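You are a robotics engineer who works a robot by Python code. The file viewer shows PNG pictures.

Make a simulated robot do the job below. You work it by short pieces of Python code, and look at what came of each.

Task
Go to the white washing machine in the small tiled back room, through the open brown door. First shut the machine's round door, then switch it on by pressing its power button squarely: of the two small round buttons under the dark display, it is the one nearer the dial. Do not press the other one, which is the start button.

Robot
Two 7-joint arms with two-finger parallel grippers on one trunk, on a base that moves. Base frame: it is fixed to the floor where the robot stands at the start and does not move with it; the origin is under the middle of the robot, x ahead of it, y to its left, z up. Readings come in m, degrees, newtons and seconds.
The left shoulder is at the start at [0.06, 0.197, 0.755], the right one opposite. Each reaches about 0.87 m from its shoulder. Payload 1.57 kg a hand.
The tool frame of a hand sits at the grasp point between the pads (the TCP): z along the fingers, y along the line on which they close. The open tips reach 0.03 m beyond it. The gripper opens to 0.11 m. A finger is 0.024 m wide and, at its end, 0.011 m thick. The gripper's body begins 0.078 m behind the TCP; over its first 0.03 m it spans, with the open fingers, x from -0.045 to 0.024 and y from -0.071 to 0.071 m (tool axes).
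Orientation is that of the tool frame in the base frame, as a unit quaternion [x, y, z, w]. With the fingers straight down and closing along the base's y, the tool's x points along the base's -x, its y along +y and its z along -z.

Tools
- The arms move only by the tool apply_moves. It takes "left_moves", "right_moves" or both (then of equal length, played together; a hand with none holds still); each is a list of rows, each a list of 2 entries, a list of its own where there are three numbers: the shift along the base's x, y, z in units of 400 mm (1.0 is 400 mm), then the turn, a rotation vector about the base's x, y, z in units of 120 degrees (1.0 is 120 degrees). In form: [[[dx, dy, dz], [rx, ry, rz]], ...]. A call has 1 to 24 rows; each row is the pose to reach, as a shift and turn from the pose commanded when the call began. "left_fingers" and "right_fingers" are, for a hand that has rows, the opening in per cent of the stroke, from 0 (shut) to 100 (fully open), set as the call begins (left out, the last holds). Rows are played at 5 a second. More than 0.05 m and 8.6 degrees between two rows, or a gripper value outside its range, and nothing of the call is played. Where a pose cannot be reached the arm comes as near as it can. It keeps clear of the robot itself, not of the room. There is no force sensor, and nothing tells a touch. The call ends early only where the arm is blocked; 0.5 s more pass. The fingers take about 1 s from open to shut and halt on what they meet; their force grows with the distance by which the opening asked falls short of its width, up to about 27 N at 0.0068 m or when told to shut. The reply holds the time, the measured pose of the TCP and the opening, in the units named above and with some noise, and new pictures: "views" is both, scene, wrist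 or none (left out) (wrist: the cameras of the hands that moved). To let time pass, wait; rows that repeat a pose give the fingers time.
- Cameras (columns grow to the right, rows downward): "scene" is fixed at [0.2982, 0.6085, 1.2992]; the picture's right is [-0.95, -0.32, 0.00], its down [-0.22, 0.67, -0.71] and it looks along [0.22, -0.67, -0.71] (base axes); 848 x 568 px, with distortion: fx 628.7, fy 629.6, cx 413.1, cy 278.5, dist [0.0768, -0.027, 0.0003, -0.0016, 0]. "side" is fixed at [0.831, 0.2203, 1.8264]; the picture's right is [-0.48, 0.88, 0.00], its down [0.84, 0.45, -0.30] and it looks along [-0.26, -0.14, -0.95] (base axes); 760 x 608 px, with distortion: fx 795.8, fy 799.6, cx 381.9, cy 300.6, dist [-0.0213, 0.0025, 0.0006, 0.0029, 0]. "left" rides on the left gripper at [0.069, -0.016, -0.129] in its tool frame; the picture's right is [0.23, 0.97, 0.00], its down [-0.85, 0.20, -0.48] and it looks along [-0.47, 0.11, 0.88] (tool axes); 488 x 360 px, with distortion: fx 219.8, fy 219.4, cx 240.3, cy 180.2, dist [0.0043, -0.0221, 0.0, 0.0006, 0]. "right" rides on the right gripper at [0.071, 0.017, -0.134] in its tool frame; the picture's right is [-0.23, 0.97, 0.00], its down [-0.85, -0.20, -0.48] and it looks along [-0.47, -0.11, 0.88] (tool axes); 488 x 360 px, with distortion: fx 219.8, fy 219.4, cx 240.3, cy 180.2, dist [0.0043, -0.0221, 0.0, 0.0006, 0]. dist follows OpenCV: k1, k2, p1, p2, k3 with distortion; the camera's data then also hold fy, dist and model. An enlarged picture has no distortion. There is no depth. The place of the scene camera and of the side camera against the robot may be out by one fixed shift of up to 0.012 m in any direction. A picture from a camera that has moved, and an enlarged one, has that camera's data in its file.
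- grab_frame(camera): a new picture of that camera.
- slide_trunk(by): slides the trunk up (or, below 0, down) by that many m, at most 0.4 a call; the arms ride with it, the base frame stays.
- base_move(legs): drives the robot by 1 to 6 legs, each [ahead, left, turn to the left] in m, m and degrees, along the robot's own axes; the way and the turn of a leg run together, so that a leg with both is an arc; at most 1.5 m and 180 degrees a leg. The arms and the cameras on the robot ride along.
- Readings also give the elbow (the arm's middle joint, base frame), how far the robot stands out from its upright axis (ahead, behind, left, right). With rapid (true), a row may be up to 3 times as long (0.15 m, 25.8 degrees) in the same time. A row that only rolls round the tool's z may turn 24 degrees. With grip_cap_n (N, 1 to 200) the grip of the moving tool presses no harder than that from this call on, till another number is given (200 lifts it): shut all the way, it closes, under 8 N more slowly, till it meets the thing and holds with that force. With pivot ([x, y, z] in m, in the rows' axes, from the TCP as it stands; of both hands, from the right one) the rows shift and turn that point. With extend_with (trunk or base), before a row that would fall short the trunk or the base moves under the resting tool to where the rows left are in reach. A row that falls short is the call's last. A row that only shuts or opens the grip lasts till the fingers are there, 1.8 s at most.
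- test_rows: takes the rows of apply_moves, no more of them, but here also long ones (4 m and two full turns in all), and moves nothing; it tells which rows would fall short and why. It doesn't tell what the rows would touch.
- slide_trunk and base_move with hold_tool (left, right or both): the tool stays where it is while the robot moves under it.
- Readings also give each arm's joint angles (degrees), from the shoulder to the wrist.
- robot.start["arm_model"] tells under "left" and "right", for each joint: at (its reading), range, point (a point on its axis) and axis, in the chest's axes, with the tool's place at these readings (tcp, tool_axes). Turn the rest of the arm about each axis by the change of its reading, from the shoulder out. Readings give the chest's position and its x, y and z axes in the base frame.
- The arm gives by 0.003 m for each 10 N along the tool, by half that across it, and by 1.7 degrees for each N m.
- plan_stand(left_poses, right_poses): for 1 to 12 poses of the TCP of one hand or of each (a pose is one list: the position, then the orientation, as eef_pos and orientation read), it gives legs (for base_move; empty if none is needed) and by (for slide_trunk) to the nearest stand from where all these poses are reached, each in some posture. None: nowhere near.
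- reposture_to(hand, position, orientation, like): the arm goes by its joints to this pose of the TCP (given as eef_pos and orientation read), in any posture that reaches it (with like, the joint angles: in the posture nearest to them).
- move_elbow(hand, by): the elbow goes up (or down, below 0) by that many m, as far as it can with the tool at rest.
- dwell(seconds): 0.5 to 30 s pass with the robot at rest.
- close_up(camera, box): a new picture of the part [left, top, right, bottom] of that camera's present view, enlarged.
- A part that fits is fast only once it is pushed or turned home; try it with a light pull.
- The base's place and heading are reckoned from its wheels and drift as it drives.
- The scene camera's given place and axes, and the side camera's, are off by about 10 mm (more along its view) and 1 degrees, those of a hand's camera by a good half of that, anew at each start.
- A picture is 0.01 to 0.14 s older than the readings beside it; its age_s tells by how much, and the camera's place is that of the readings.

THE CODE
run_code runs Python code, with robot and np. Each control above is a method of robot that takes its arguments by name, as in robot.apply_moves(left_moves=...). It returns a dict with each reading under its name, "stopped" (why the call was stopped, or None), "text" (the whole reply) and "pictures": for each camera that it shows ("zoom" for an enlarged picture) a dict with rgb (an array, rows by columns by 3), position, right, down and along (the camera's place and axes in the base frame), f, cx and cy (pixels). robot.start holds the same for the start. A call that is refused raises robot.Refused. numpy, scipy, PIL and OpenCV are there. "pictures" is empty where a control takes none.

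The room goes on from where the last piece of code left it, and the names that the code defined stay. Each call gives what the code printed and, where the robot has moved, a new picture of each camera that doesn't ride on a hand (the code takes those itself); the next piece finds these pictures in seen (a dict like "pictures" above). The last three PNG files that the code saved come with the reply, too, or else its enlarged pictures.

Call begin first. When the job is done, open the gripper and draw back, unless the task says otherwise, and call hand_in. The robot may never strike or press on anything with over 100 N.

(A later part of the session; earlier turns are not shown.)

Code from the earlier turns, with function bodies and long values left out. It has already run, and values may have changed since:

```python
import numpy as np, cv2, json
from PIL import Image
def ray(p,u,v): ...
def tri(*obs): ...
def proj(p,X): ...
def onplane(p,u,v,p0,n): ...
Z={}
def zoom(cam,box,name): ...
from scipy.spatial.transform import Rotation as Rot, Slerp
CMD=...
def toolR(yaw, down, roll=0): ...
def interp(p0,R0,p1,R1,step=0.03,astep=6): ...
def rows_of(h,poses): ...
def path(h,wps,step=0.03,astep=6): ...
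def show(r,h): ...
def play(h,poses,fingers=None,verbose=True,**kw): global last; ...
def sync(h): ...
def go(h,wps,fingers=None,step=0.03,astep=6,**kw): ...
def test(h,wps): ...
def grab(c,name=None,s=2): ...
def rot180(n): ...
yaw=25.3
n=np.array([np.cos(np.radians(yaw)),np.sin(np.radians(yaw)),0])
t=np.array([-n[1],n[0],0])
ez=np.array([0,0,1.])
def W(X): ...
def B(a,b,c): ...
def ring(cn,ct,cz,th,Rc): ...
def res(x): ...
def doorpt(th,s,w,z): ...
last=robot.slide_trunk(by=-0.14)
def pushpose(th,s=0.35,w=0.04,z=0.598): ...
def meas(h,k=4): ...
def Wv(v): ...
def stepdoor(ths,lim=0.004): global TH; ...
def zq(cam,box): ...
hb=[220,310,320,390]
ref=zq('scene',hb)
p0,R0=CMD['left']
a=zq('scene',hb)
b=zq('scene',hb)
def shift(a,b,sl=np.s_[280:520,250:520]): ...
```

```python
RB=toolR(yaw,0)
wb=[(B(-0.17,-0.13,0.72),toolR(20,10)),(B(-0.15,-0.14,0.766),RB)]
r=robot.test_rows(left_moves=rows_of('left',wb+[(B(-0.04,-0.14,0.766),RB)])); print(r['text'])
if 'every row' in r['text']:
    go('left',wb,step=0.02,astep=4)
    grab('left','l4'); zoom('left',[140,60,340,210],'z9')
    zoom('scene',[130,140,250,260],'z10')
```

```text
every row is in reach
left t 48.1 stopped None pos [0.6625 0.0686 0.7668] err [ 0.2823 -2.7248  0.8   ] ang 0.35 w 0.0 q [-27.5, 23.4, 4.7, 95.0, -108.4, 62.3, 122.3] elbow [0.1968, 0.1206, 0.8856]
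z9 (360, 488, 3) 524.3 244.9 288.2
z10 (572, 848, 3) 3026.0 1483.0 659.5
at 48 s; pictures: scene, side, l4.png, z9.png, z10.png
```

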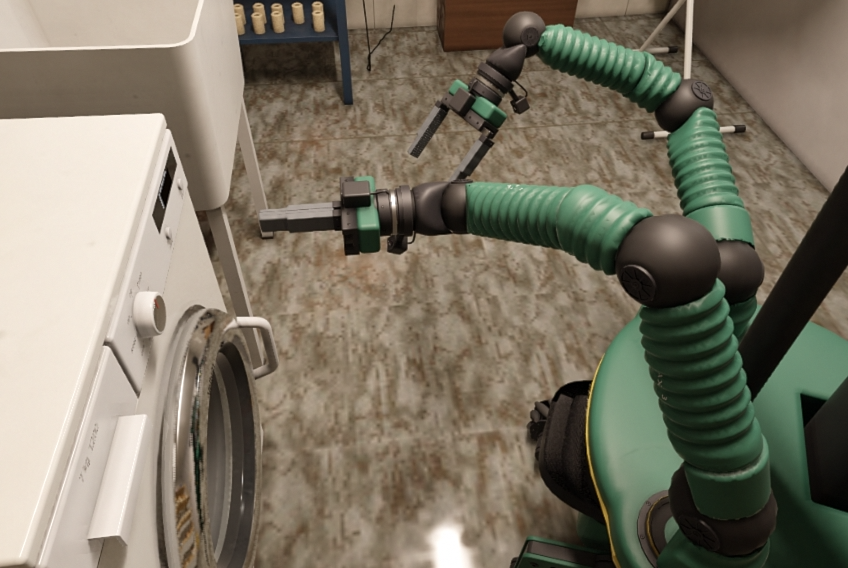

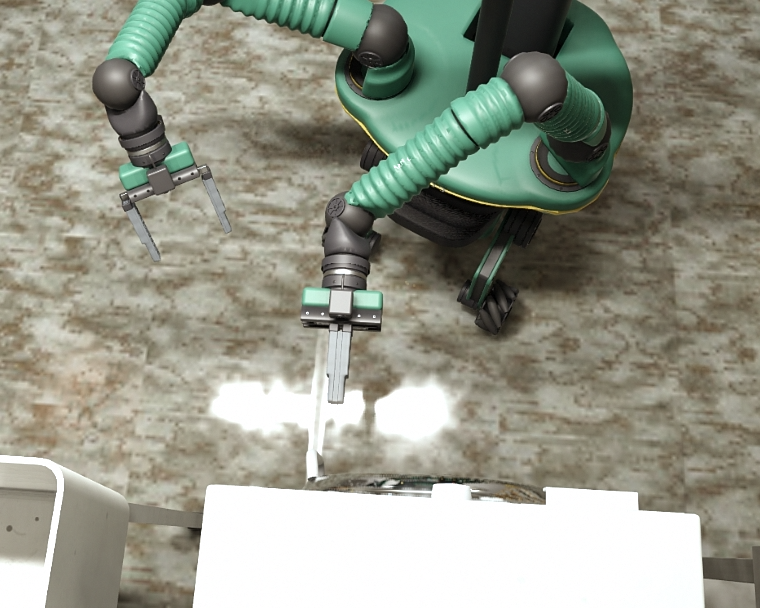

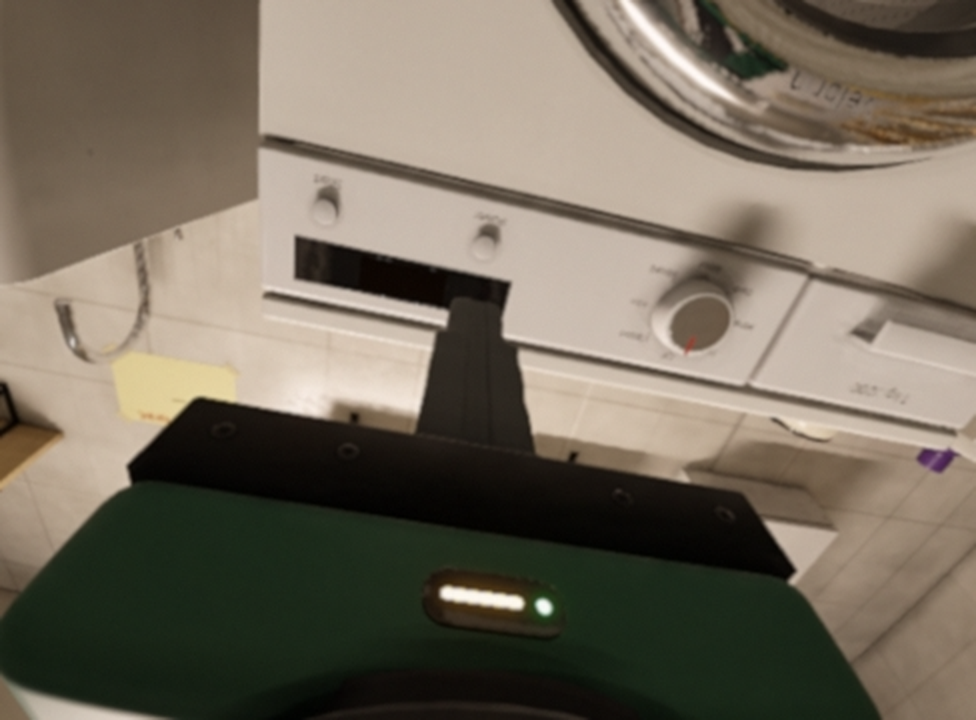

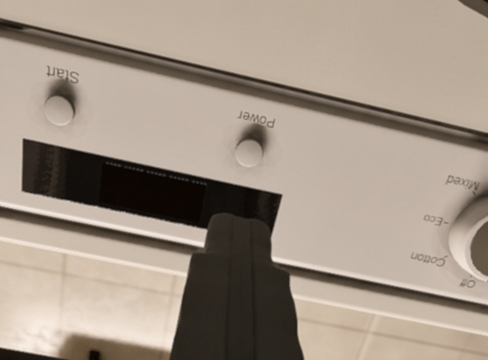

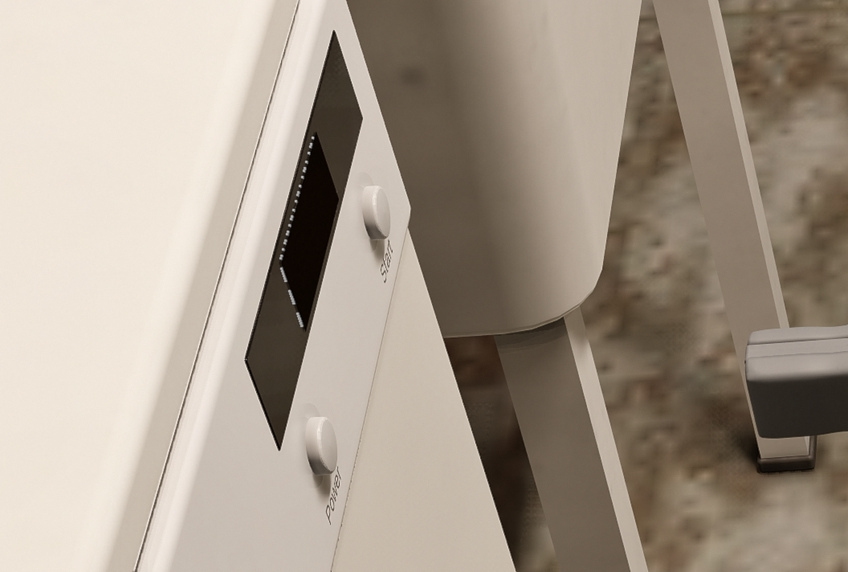

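```python
V=[]
guess=B(-0.015,-0.14,0.766)
def look(name):
    robot.dwell(seconds=0.5)
    p=robot.grab_frame(camera='left')['pictures']['left']
    u,v=proj(p,guess)[0]; z=zq('left',[int(u-41),int(v-30),int(u+41),int(v+30)]); V.append(z); return z
for pos in [(-0.11,-0.20,0.766),(-0.11,-0.08,0.766),(-0.11,-0.14,0.81),(-0.085,-0.14,0.766)]:
    go('left',[(B(*pos),RB)],step=0.02); look('')
ims=[z['rgb'] for z in V]
Image.fromarray(np.vstack([np.hstack(ims[:2]),np.hstack(ims[2:])])).save('m.png')
for z in V: print(z['rgb'].shape,z['f'],W(z['position']),proj(z,guess))
```

```text
left t 49.3 stopped None pos [0.7249 0.0339 0.7689] err [ 0.8775 -0.2741  2.9   ] ang 0.35 w 0.0 q [-27.9, 36.9, 4.9, 73.1, -104.8, 60.4, 112.9] elbow [0.2469, 0.0954, 0.8413]
left t 51.5 stopped None pos [0.6723 0.1445 0.7657] err [-0.4395  1.836  -0.3   ] ang 0.1 w 0.0 q [-21.1, 19.5, 0.7, 101.4, -115.8, 54.3, 129.2] elbow [0.1884, 0.1455, 0.8952]
left t 53.3 stopped None pos [0.7001 0.0865 0.8101] err [ 1.719  -1.9191  0.1   ] ang 0.23 w 0.0 q [-24.7, 25.4, 3.1, 83.5, -104.8, 55.6, 113.0] elbow [0.2092, 0.1267, 0.8811]
left t 54.7 stopped None pos [0.723  0.0978 0.7672] err [ 2.0169 -1.303   1.2   ] ang 0.26 w 0.0 q [-23.4, 30.5, 1.6, 83.9, -109.7, 54.6, 120.3] elbow [0.2316, 0.1221, 0.8658]
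(360, 488, 3) 1308.9 [-0.2391 -0.217   0.6996] [[244.5247 183.8871]]
(360, 488, 3) 1304.4 [-0.2408 -0.0943  0.6981] [[248.9615 181.1468]]
(360, 488, 3) 1307.4 [-0.2396 -0.1583  0.742 ] [[246.45   183.5803]]
(360, 488, 3) 1308.9 [-0.2149 -0.1563  0.6981] [[247.5196 182.4277]]
at 55 s; pictures: scene, side, m.png
```

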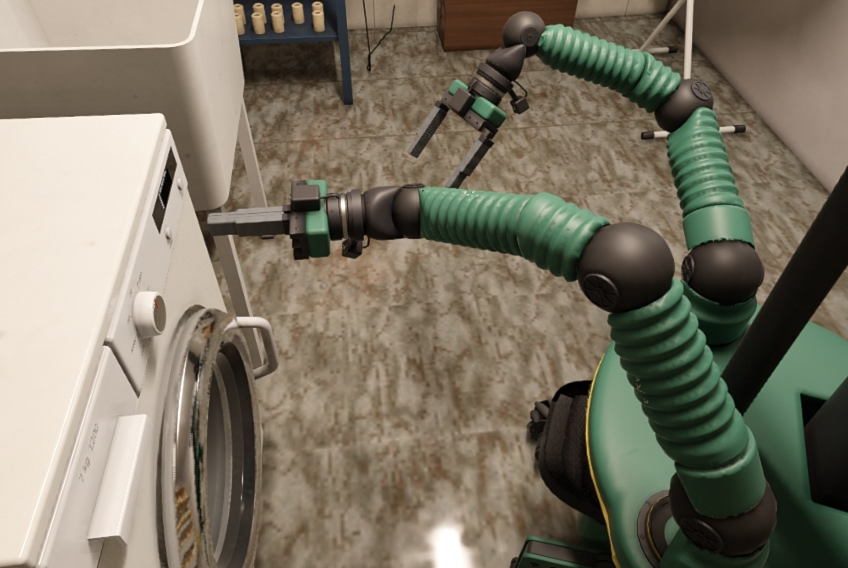

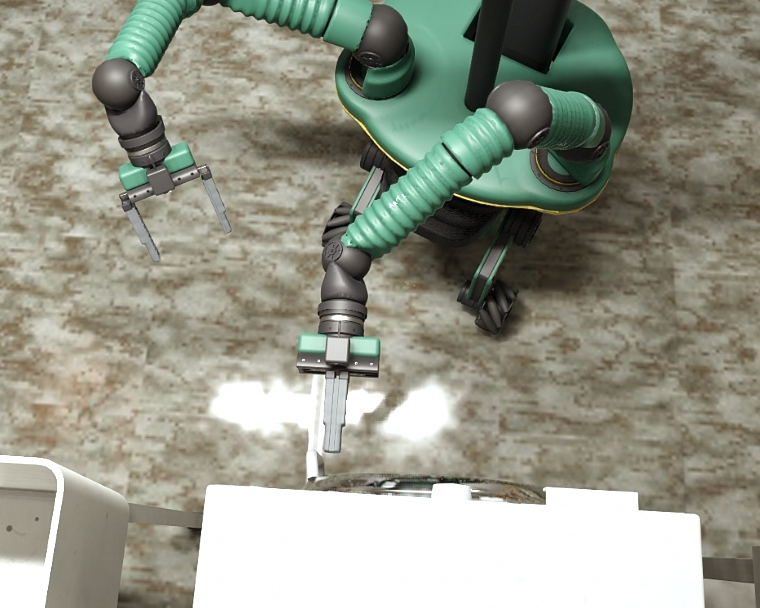

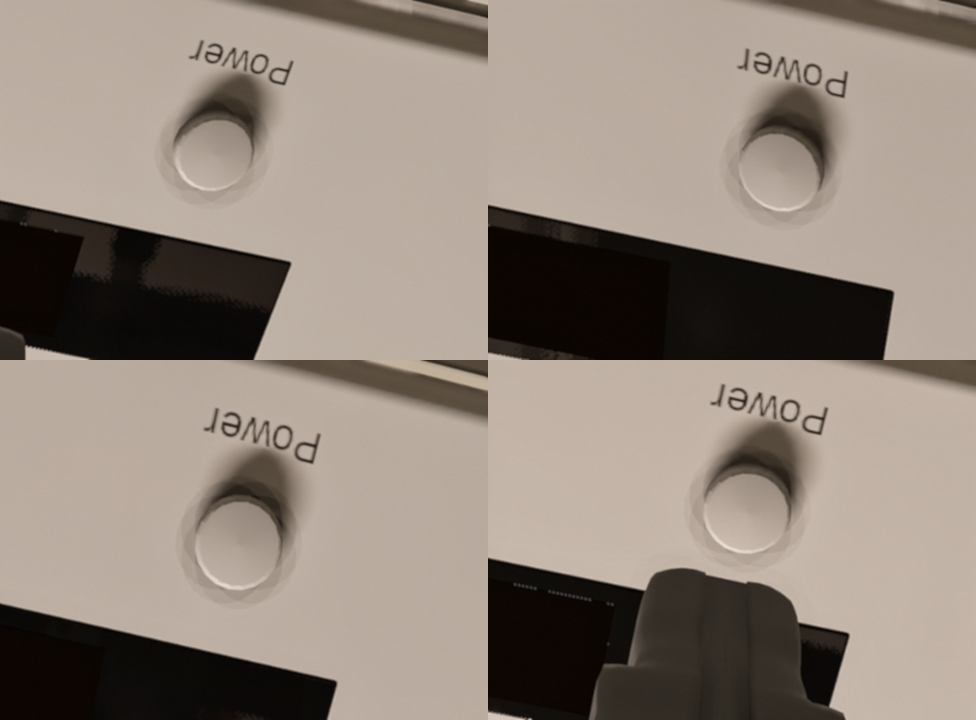

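```python
px=[(213,154),(781-488,171),(237,545-360),(747-488,513-360)]
X,e=tri(*[(z,u,v) for z,(u,v) in zip(V,px)],(Z['z9'],249,153)); print('button',W(X),e)
cx=[(291,263),(894-488,291),(337,681-360),(850-488,633-360)]
Xc,e=tri(*[(z,u,v) for z,(u,v) in zip(V,cx)],(Z['z9'],281,194)); print('disp corner',W(Xc),e)
z=V[3]
# tool pose implied by this picture's camera data
Cm=np.array([z['right'],z['down'],z['along']]).T
pt=np.array(last['left_eef_pos']); Rt=Rot.from_quat(last['left_orientation']).as_matrix()
print('tool',W(pt))
for q in ([0.012,0,0.03],[0.010,0,0.03],[0.012,0.011,0.03],[0.012,-0.011,0.03],[0,0,0.03]): print(q,proj(z,pt+Rt@np.array(q)))
print('seen tip edge middle ~ (239,217)')
o,d=ray(z,239,217); 
tip=onplane(z,239,217,pt+Rt@np.array([0,0,0.03]),Rt[:,2]); print('tip edge in tool',Rt.T@(tip-pt))
# panel orientation from the left camera
for nm,a,b in [('start',(Z['z9'],59,110),(Z['z4'],79,169))]:
    print(nm,W(tri(a,b)[0]))
zs=zq('scene',[150,195,250,262]); Image.fromarray(zs['rgb']).save('s.png')
print('scene: predicted tip',proj(zs,pt+Rt@np.array([0,0,0.03])),'button',proj(zs,X))
zd=zq('side',[280,420,400,516]); Image.fromarray(zd['rgb']).save('d.png')
print('side: predicted tip',proj(zd,pt+Rt@np.array([-0.012,0,0.03])),'button',proj(zd,X))
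```

```text
button [ 0.0146 -0.1382  0.77  ] [0.0001, 0.001, 0.0011, 0.0014, 0.0011]
disp corner [ 0.017  -0.1134  0.7898] [0.0002, 0.0012, 0.0008, 0.0015, 0.0016]
tool [-0.0837 -0.142   0.7672]
[0.012, 0, 0.03] [[252.1846 201.1753]]
[0.01, 0, 0.03] [[248.6575 215.358 ]]
[0.012, 0.011, 0.03] [[334.1296 219.2869]]
[0.012, -0.011, 0.03] [[169.0477 182.8003]]
[0, 0, 0.03] [[231.5828 284.0164]]
seen tip edge middle ~ (239,217)
tip edge in tool [ 0.0095 -0.0012  0.03  ]
start [-0.0072 -0.2395  0.7633]
scene: predicted tip [[427.6692 309.3845]] button [[-50.0001 348.1046]]
side: predicted tip [[365.08   189.2935]] button [[362.8448 533.4847]]
at 55 s; pictures: s.png, d.png
```

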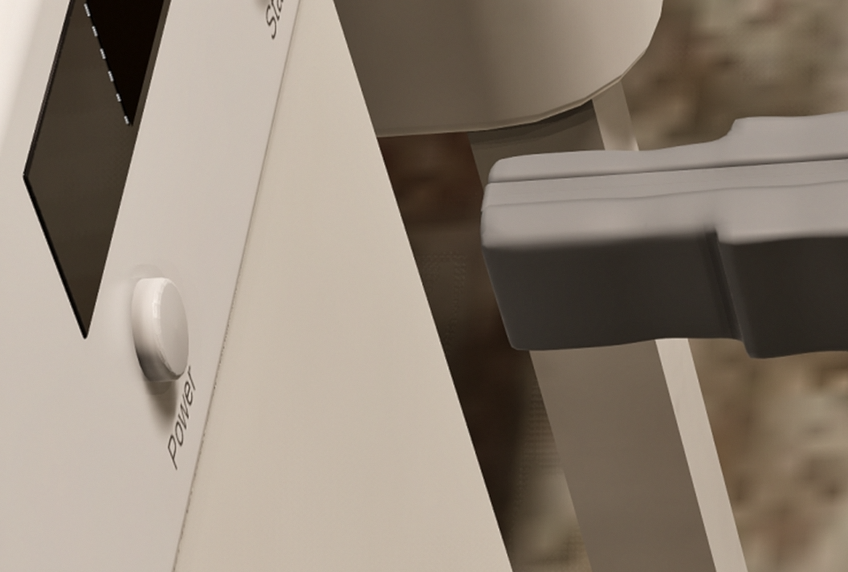

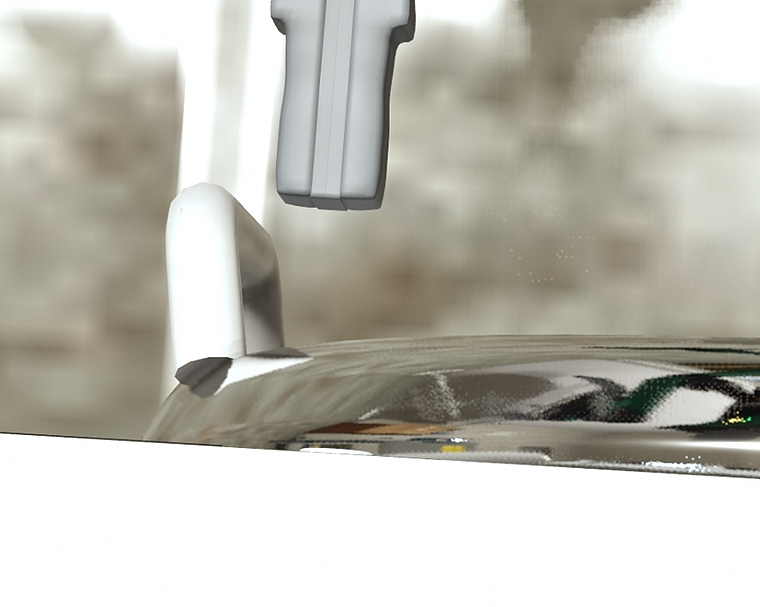

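```python
tipc=pt+Rt@np.array([0,0,0.03])
def rel_scene(zs,tip_px,btn_px,tipc,dt):
    a=onplane(zs,*tip_px,tipc,t); b=onplane(zs,*btn_px,tipc+dt*t,t); return Wv(b-a)
print('scene rel',rel_scene(zs,(499,262),(170,328),tipc,0.005))
print('left cam on n=0.001',W(onplane(V[3],259,153,B(0.001,0,0),n)))
go('left',[(B(-0.046,-0.136,0.7635),RB)],step=0.008)
robot.dwell(seconds=0.6)
zs=zq('scene',[140,200,240,267]); Image.fromarray(zs['rgb']).save('s.png')
zd=zq('side',[280,420,400,516]); Image.fromarray(zd['rgb']).save('d.png')
zl=zq('left',[200,115,282,175]); Image.fromarray(zl['rgb']).resize((976,720)).save('l.png')
```

```text
scene rel [ 0.0482  0.005  -0.0037]
left cam on n=0.001 [ 0.001  -0.138   0.7659]
left t 56.6 stopped None pos [0.7548 0.1192 0.7648] err [ 0.2671 -0.1863  1.3   ] ang 0.46 w 0.0 q [-20.6, 34.8, 0.6, 77.2, -109.8, 50.3, 119.0] elbow [0.2499, 0.1243, 0.8491]
at 57 s; pictures: scene, side, s.png, d.png, l.png
```

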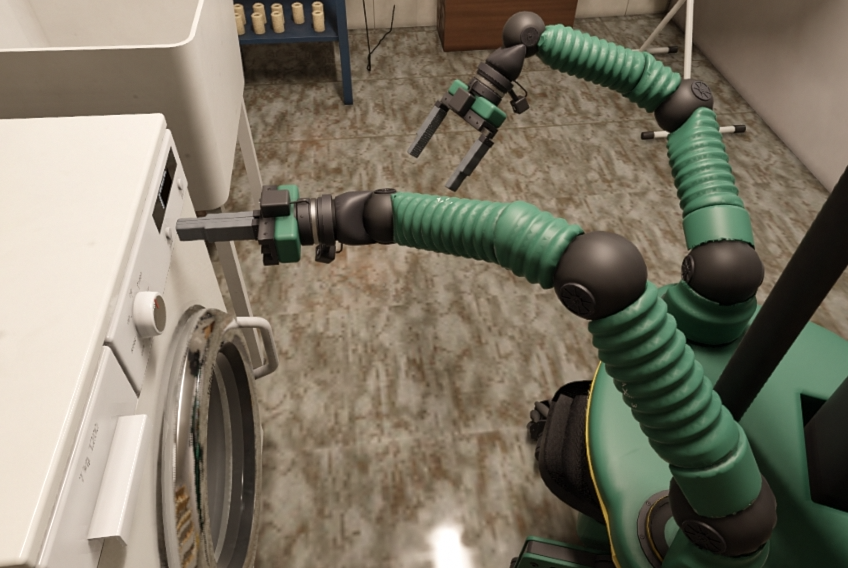

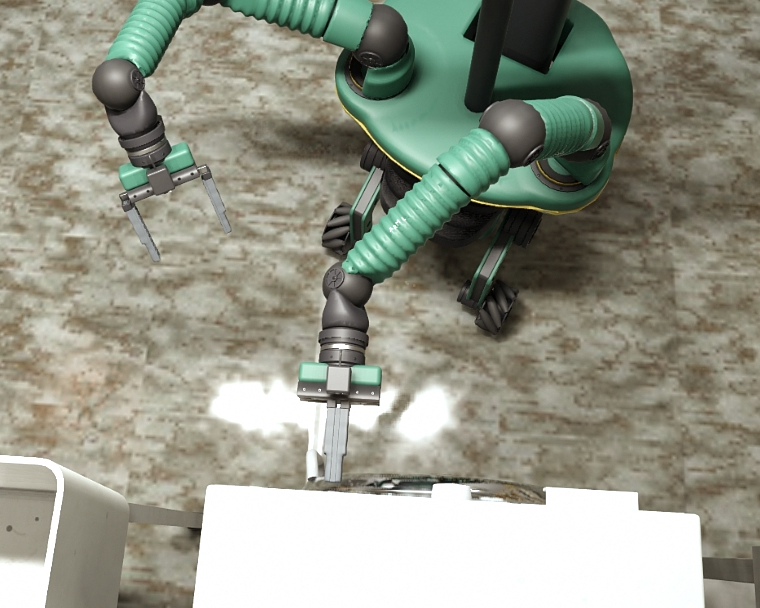

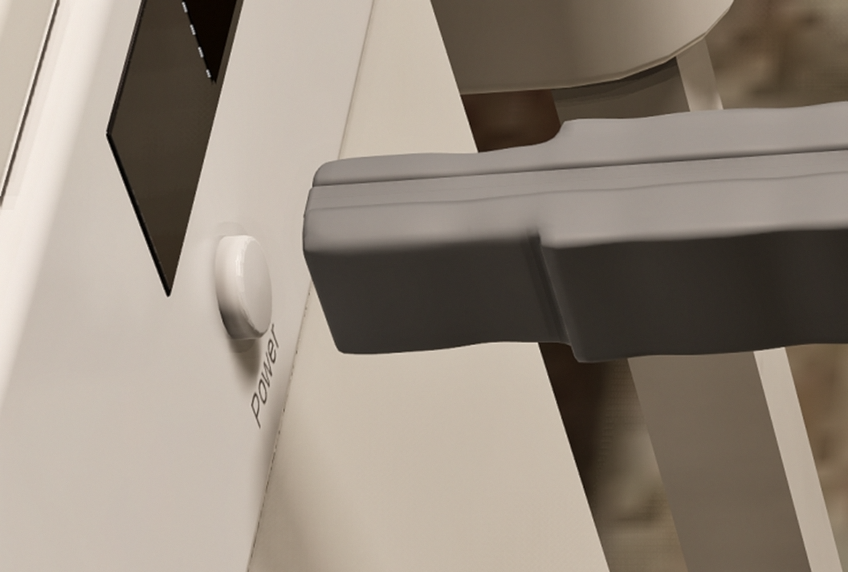

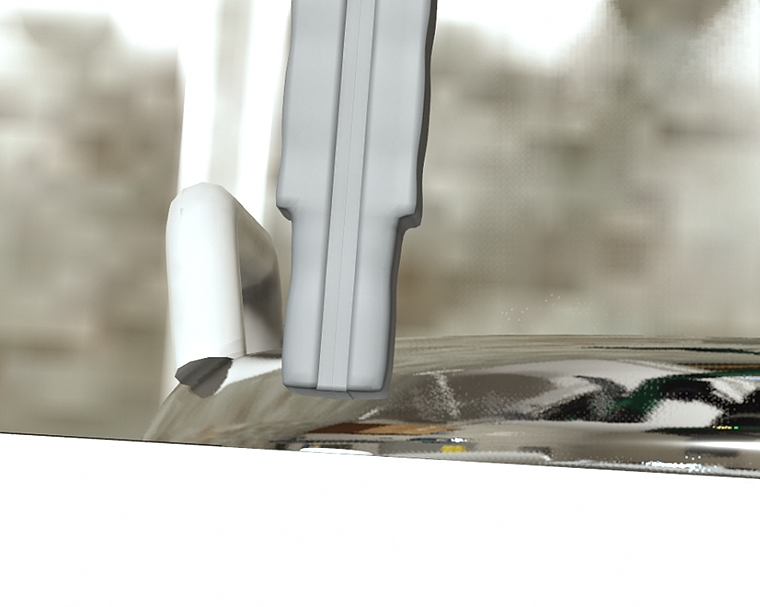

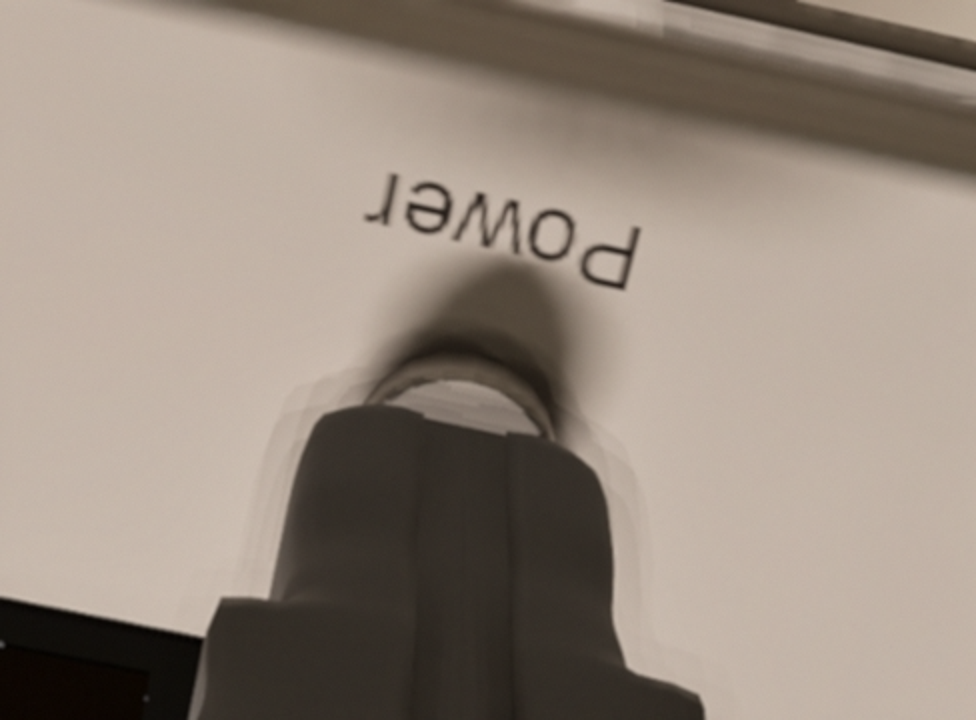

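```python
tz=(-0.1355,0.7598)
go('left',[(B(-0.046,*tz),RB),(B(-0.038,*tz),RB)],step=0.004)
robot.dwell(seconds=0.6)
zs=zq('scene',[130,150,270,260]); Image.fromarray(zs['rgb']).save('s.png'); ref_disp=zs
zd=zq('side',[280,420,400,516]); Image.fromarray(zd['rgb']).save('d.png')
zl=zq('left',[140,80,340,230]); Image.fromarray(zl['rgb']).resize((976,720)).save('l.png')
```

```text
left t 58.2 stopped None pos [0.7604 0.1236 0.7605] err [-1.1519  0.3428  0.7   ] ang 0.19 w 0.0 q [-20.0, 36.0, 0.3, 75.9, -110.2, 49.6, 119.2] elbow [0.2577, 0.1239, 0.8444]
at 59 s; pictures: scene, side, s.png, d.png, l.png
```

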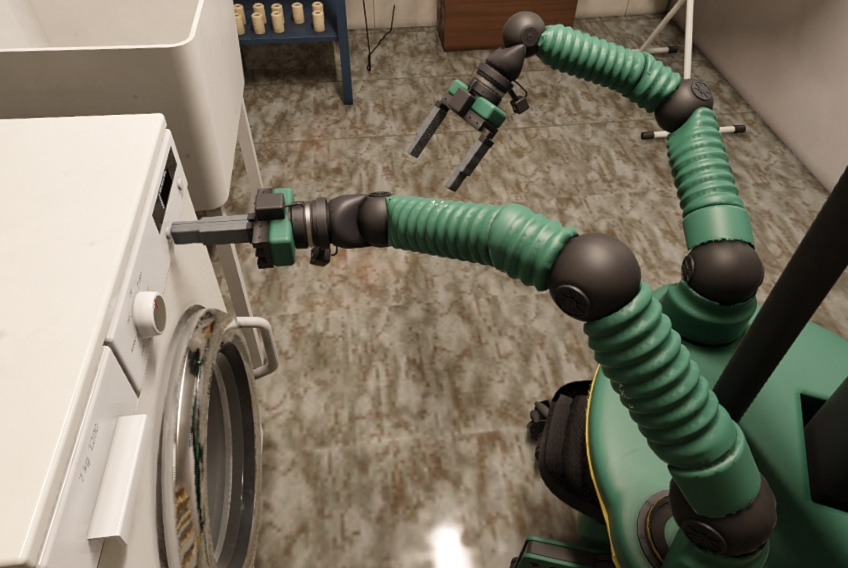

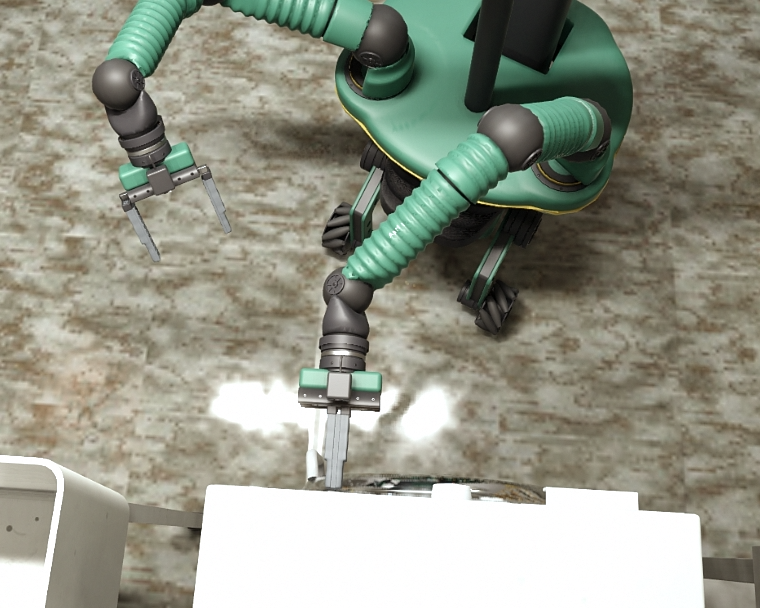

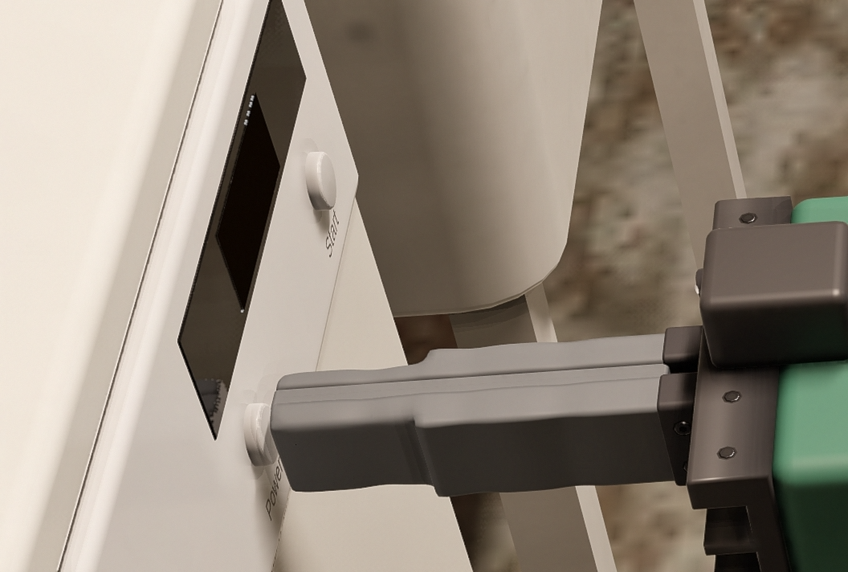

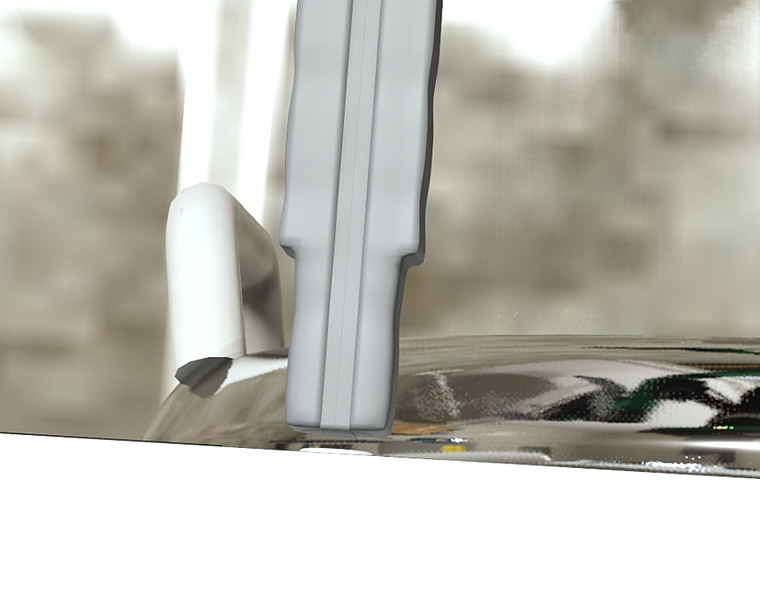

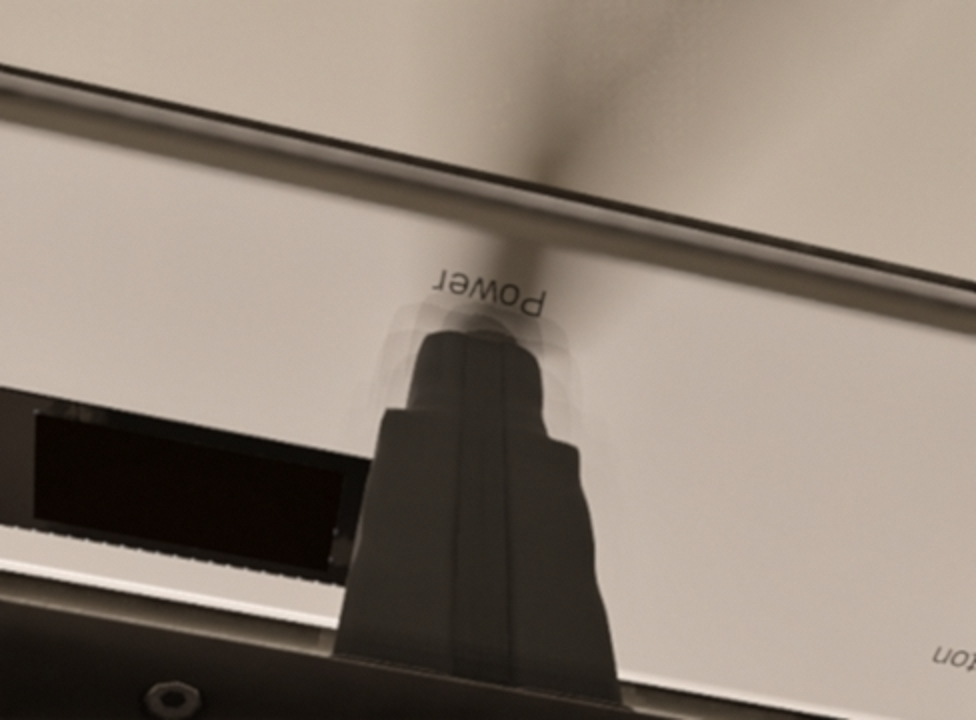

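```python
def disp():
    z=zq('left',[140,80,340,230]); a=z['rgb'][222:262,25:160].astype(float); return z,a.mean(),a.max()
z,m0,mx0=disp(); print('dark',m0,mx0)
for d in (2,3.5,5,6.5,8,9.5,11,12.5):
    r=play('left',[(B(-0.038+d/1000,*tz),RB)]*2,verbose=False)
    e=Wv(np.array(r['left_eef_pos'])-CMD['left'][0]); z,m,mx=disp()
    print(d,r['time'],'err mm',np.round(e*1000,1),'pos',W(r['left_eef_pos']),r['stopped'],'disp',round(m,1),mx)
    if m>m0+6 or e[0]<-0.0042 or r['stopped']: break
zs=zq('scene',[130,150,270,260]); Image.fromarray(zs['rgb']).save('s.png')
zl=zq('left',[140,80,340,230]); Image.fromarray(zl['rgb']).resize((976,720)).save('l.png')
```

```text
dark 7.277098765432099 194.0
2 59.2 err mm [ 0.8 -0.1  0.1] pos [-0.0352 -0.1356  0.7599] None disp 10.0 202.0
3.5 59.9 err mm [-0.1 -0.7  0.8] pos [-0.0346 -0.1362  0.7606] None disp 11.8 209.0
5 60.5 err mm [-0.2  0.1 -0.6] pos [-0.0332 -0.1354  0.7592] None disp 98.4 255.0
at 61 s; pictures: scene, side, s.png, l.png
```

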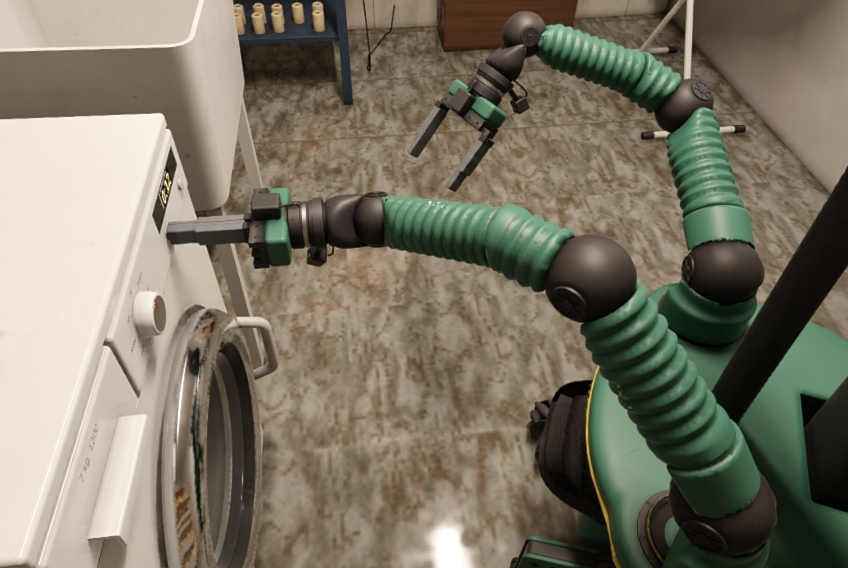

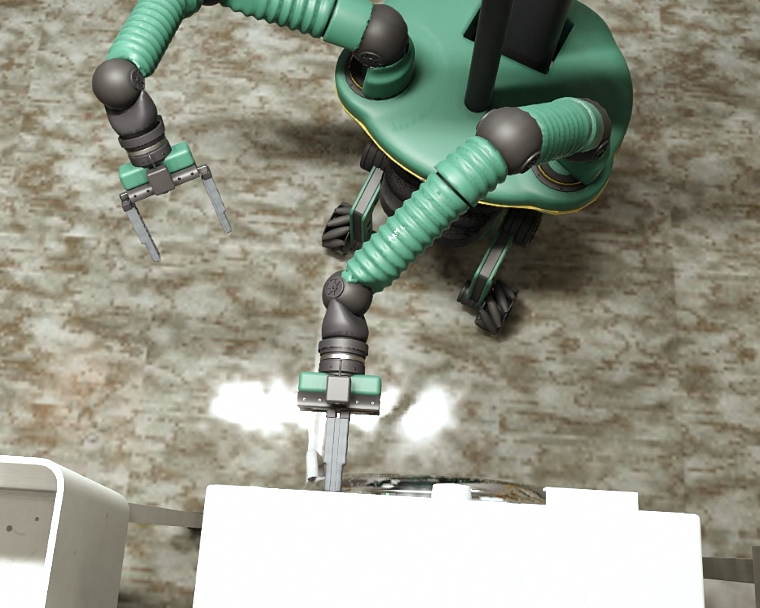

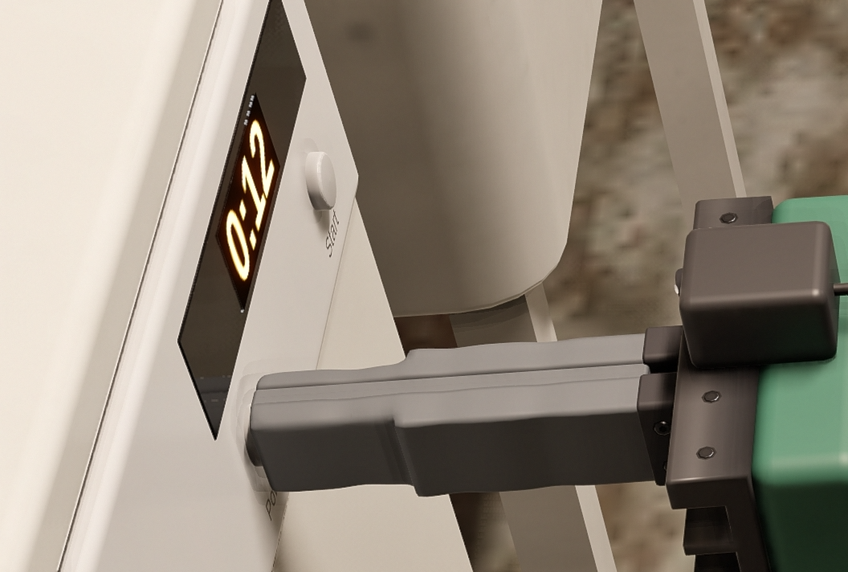

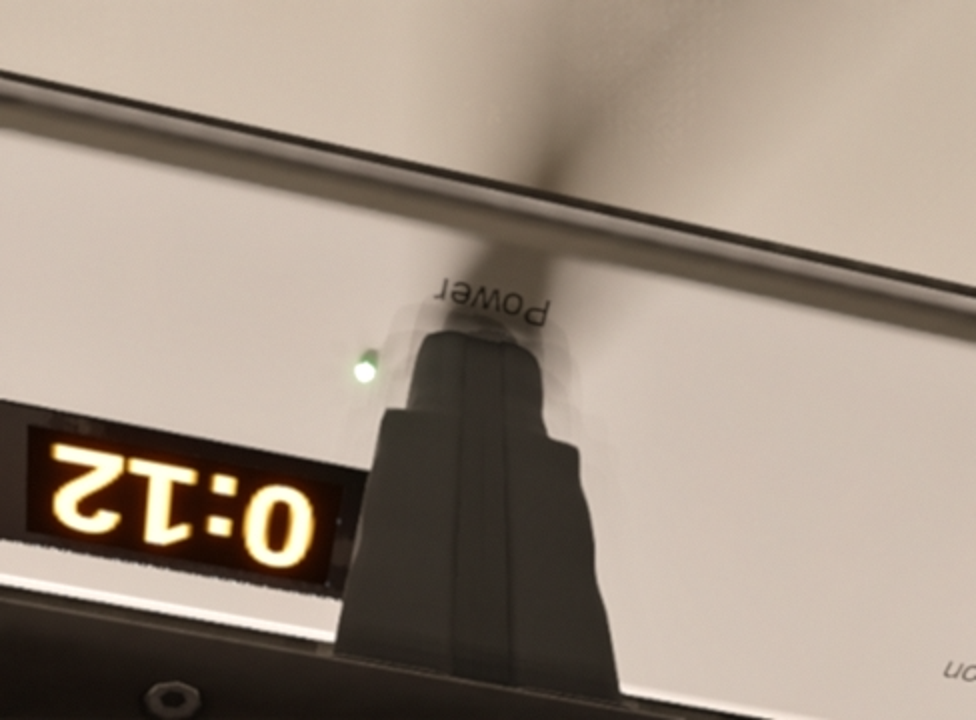

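```python
go('left',[(B(-0.07,*tz),RB)],step=0.012)
go('left',[(B(-0.16,*tz),RB),(B(-0.25,-0.08,0.76),toolR(15,18))],step=0.02,astep=4)
play('left',[CMD['left']],fingers=100)
r=robot.dwell(seconds=5)
grab('left','l5')
zs=zq('scene',[110,130,330,400]); Image.fromarray(zs['rgb']).save('s.png')
b=zq('scene',hb); print('handle shift',shift(ref,b))
grab('right','r7')
print(r['text'])
```

```text
left t 61.8 stopped None pos [0.7338 0.1104 0.76  ] err [1.1788 0.8182 0.2   ] ang 0.27 w 0.0 q [-22.4, 31.9, 0.7, 82.7, -110.6, 52.9, 121.4] elbow [0.238, 0.1227, 0.8574]
left t 65.7 stopped None pos [0.5473 0.0836 0.7597] err [ 1.132   0.7661 -0.3   ] ang 0.46 w 0.0 q [63.9, 16.4, 108.0, 117.0, -97.1, 61.5, 104.8] elbow [0.1239, 0.252, 0.9169]
left t 67.0 stopped None pos [0.5463 0.0824 0.7601] err [ 0.132  -0.4339  0.1   ] ang 0.32 w 0.1099 q [63.8, 16.6, 108.0, 116.8, -96.9, 61.8, 104.1] elbow [0.125, 0.2534, 0.9151]
handle shift (0, 0, 0.999)
time: 72.0
left_eef_pos: [0.5463, 0.0824, 0.7602]
left_orientation: [-0.104, 0.803, 0.078, 0.581]
left_width: 0.1099
left_joint angles: [63.8, 16.6, 108.0, 116.8, -96.9, 61.8, 104.1]
left_elbow: [0.125, 0.2534, 0.9151]
right_eef_pos: [0.5502, -0.2799, 0.6605]
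right_orientation: [-0.41, 0.838, 0.159, 0.322]
right_width: 0.11
right_joint angles: [75.6, 70.5, 109.5, 87.3, -47.4, 73.6, -33.1]
right_elbow: [0.1649, -0.4679, 0.7301]
trunk travel left (down, up): [-0.11, 0.88]
robot x, y, heading: [-0.0001, -0.0013, 0.2]
stands out: [0.619, 0.316, 0.32, 0.538]
chest position: [0.0006, -0.0009, 0.6139]
chest axes: [[1.0, 0.0, -0.0018], [0.0, 1.0, 0.0014], [0.0018, -0.0014, 1.0]]
at 72 s; pictures: scene, side, l5.png, s.png, r7.png
```

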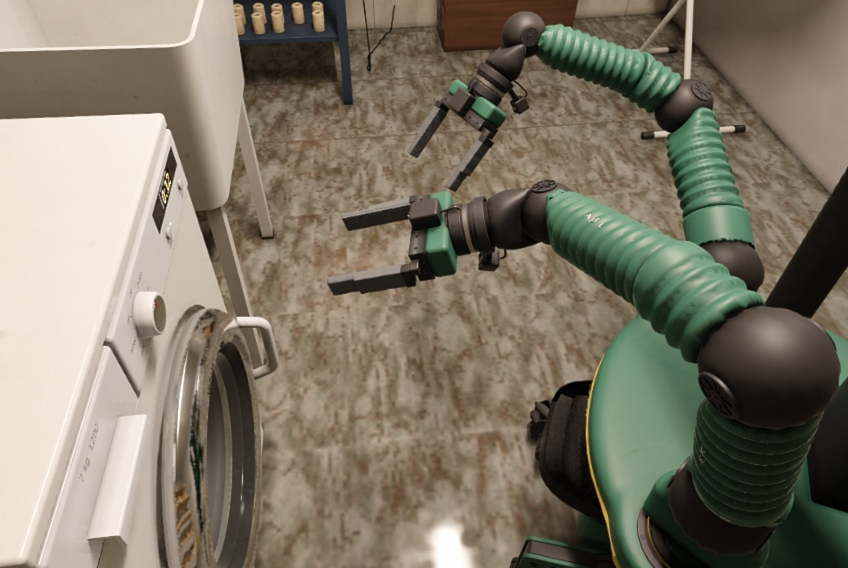

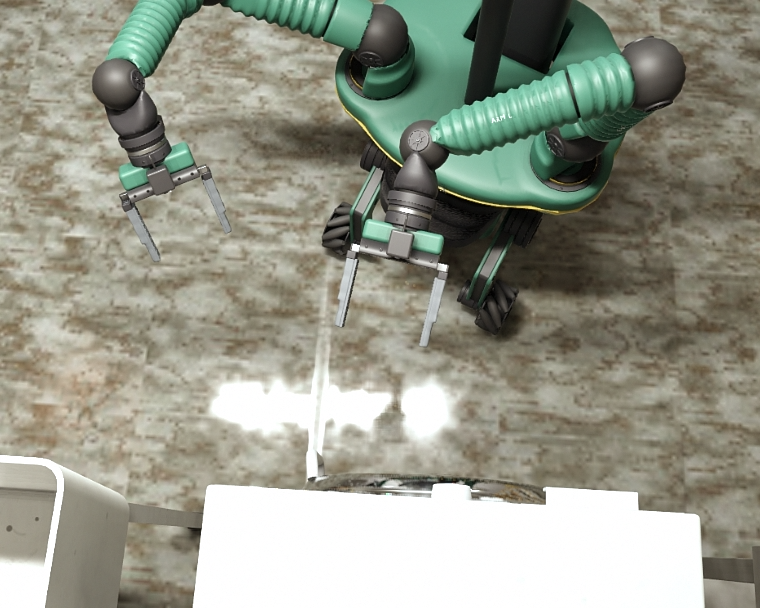

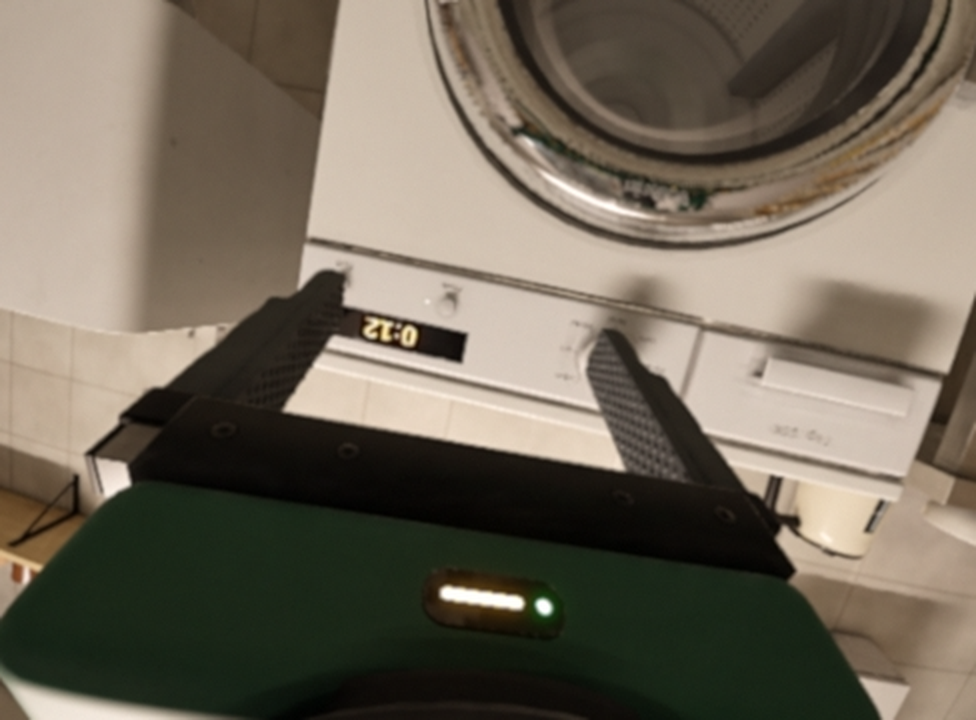

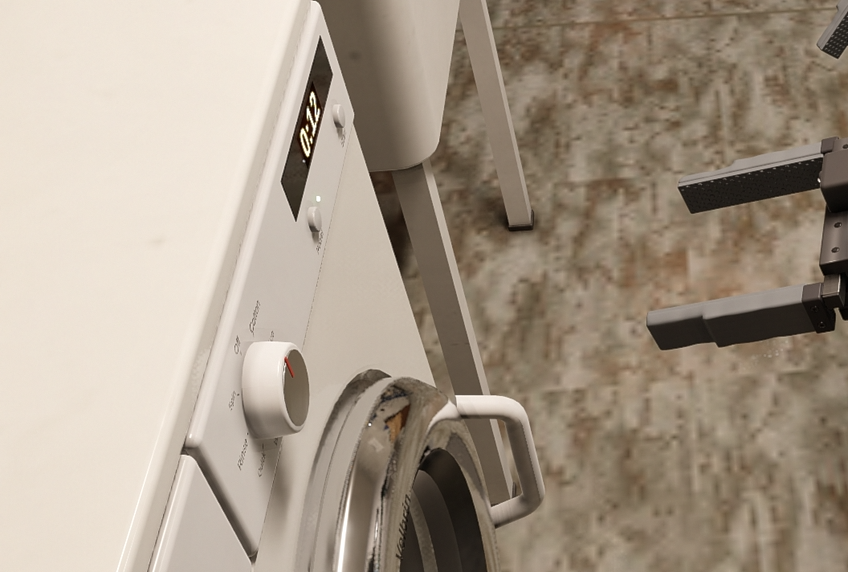

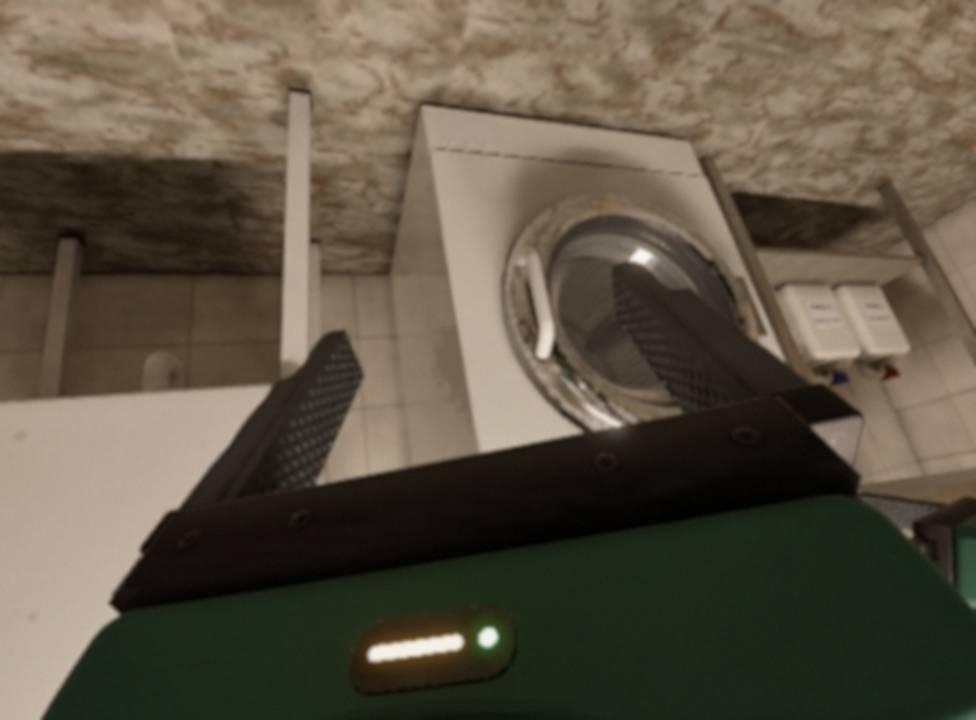

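Request:
hand_in()

```text
Handed in.
```

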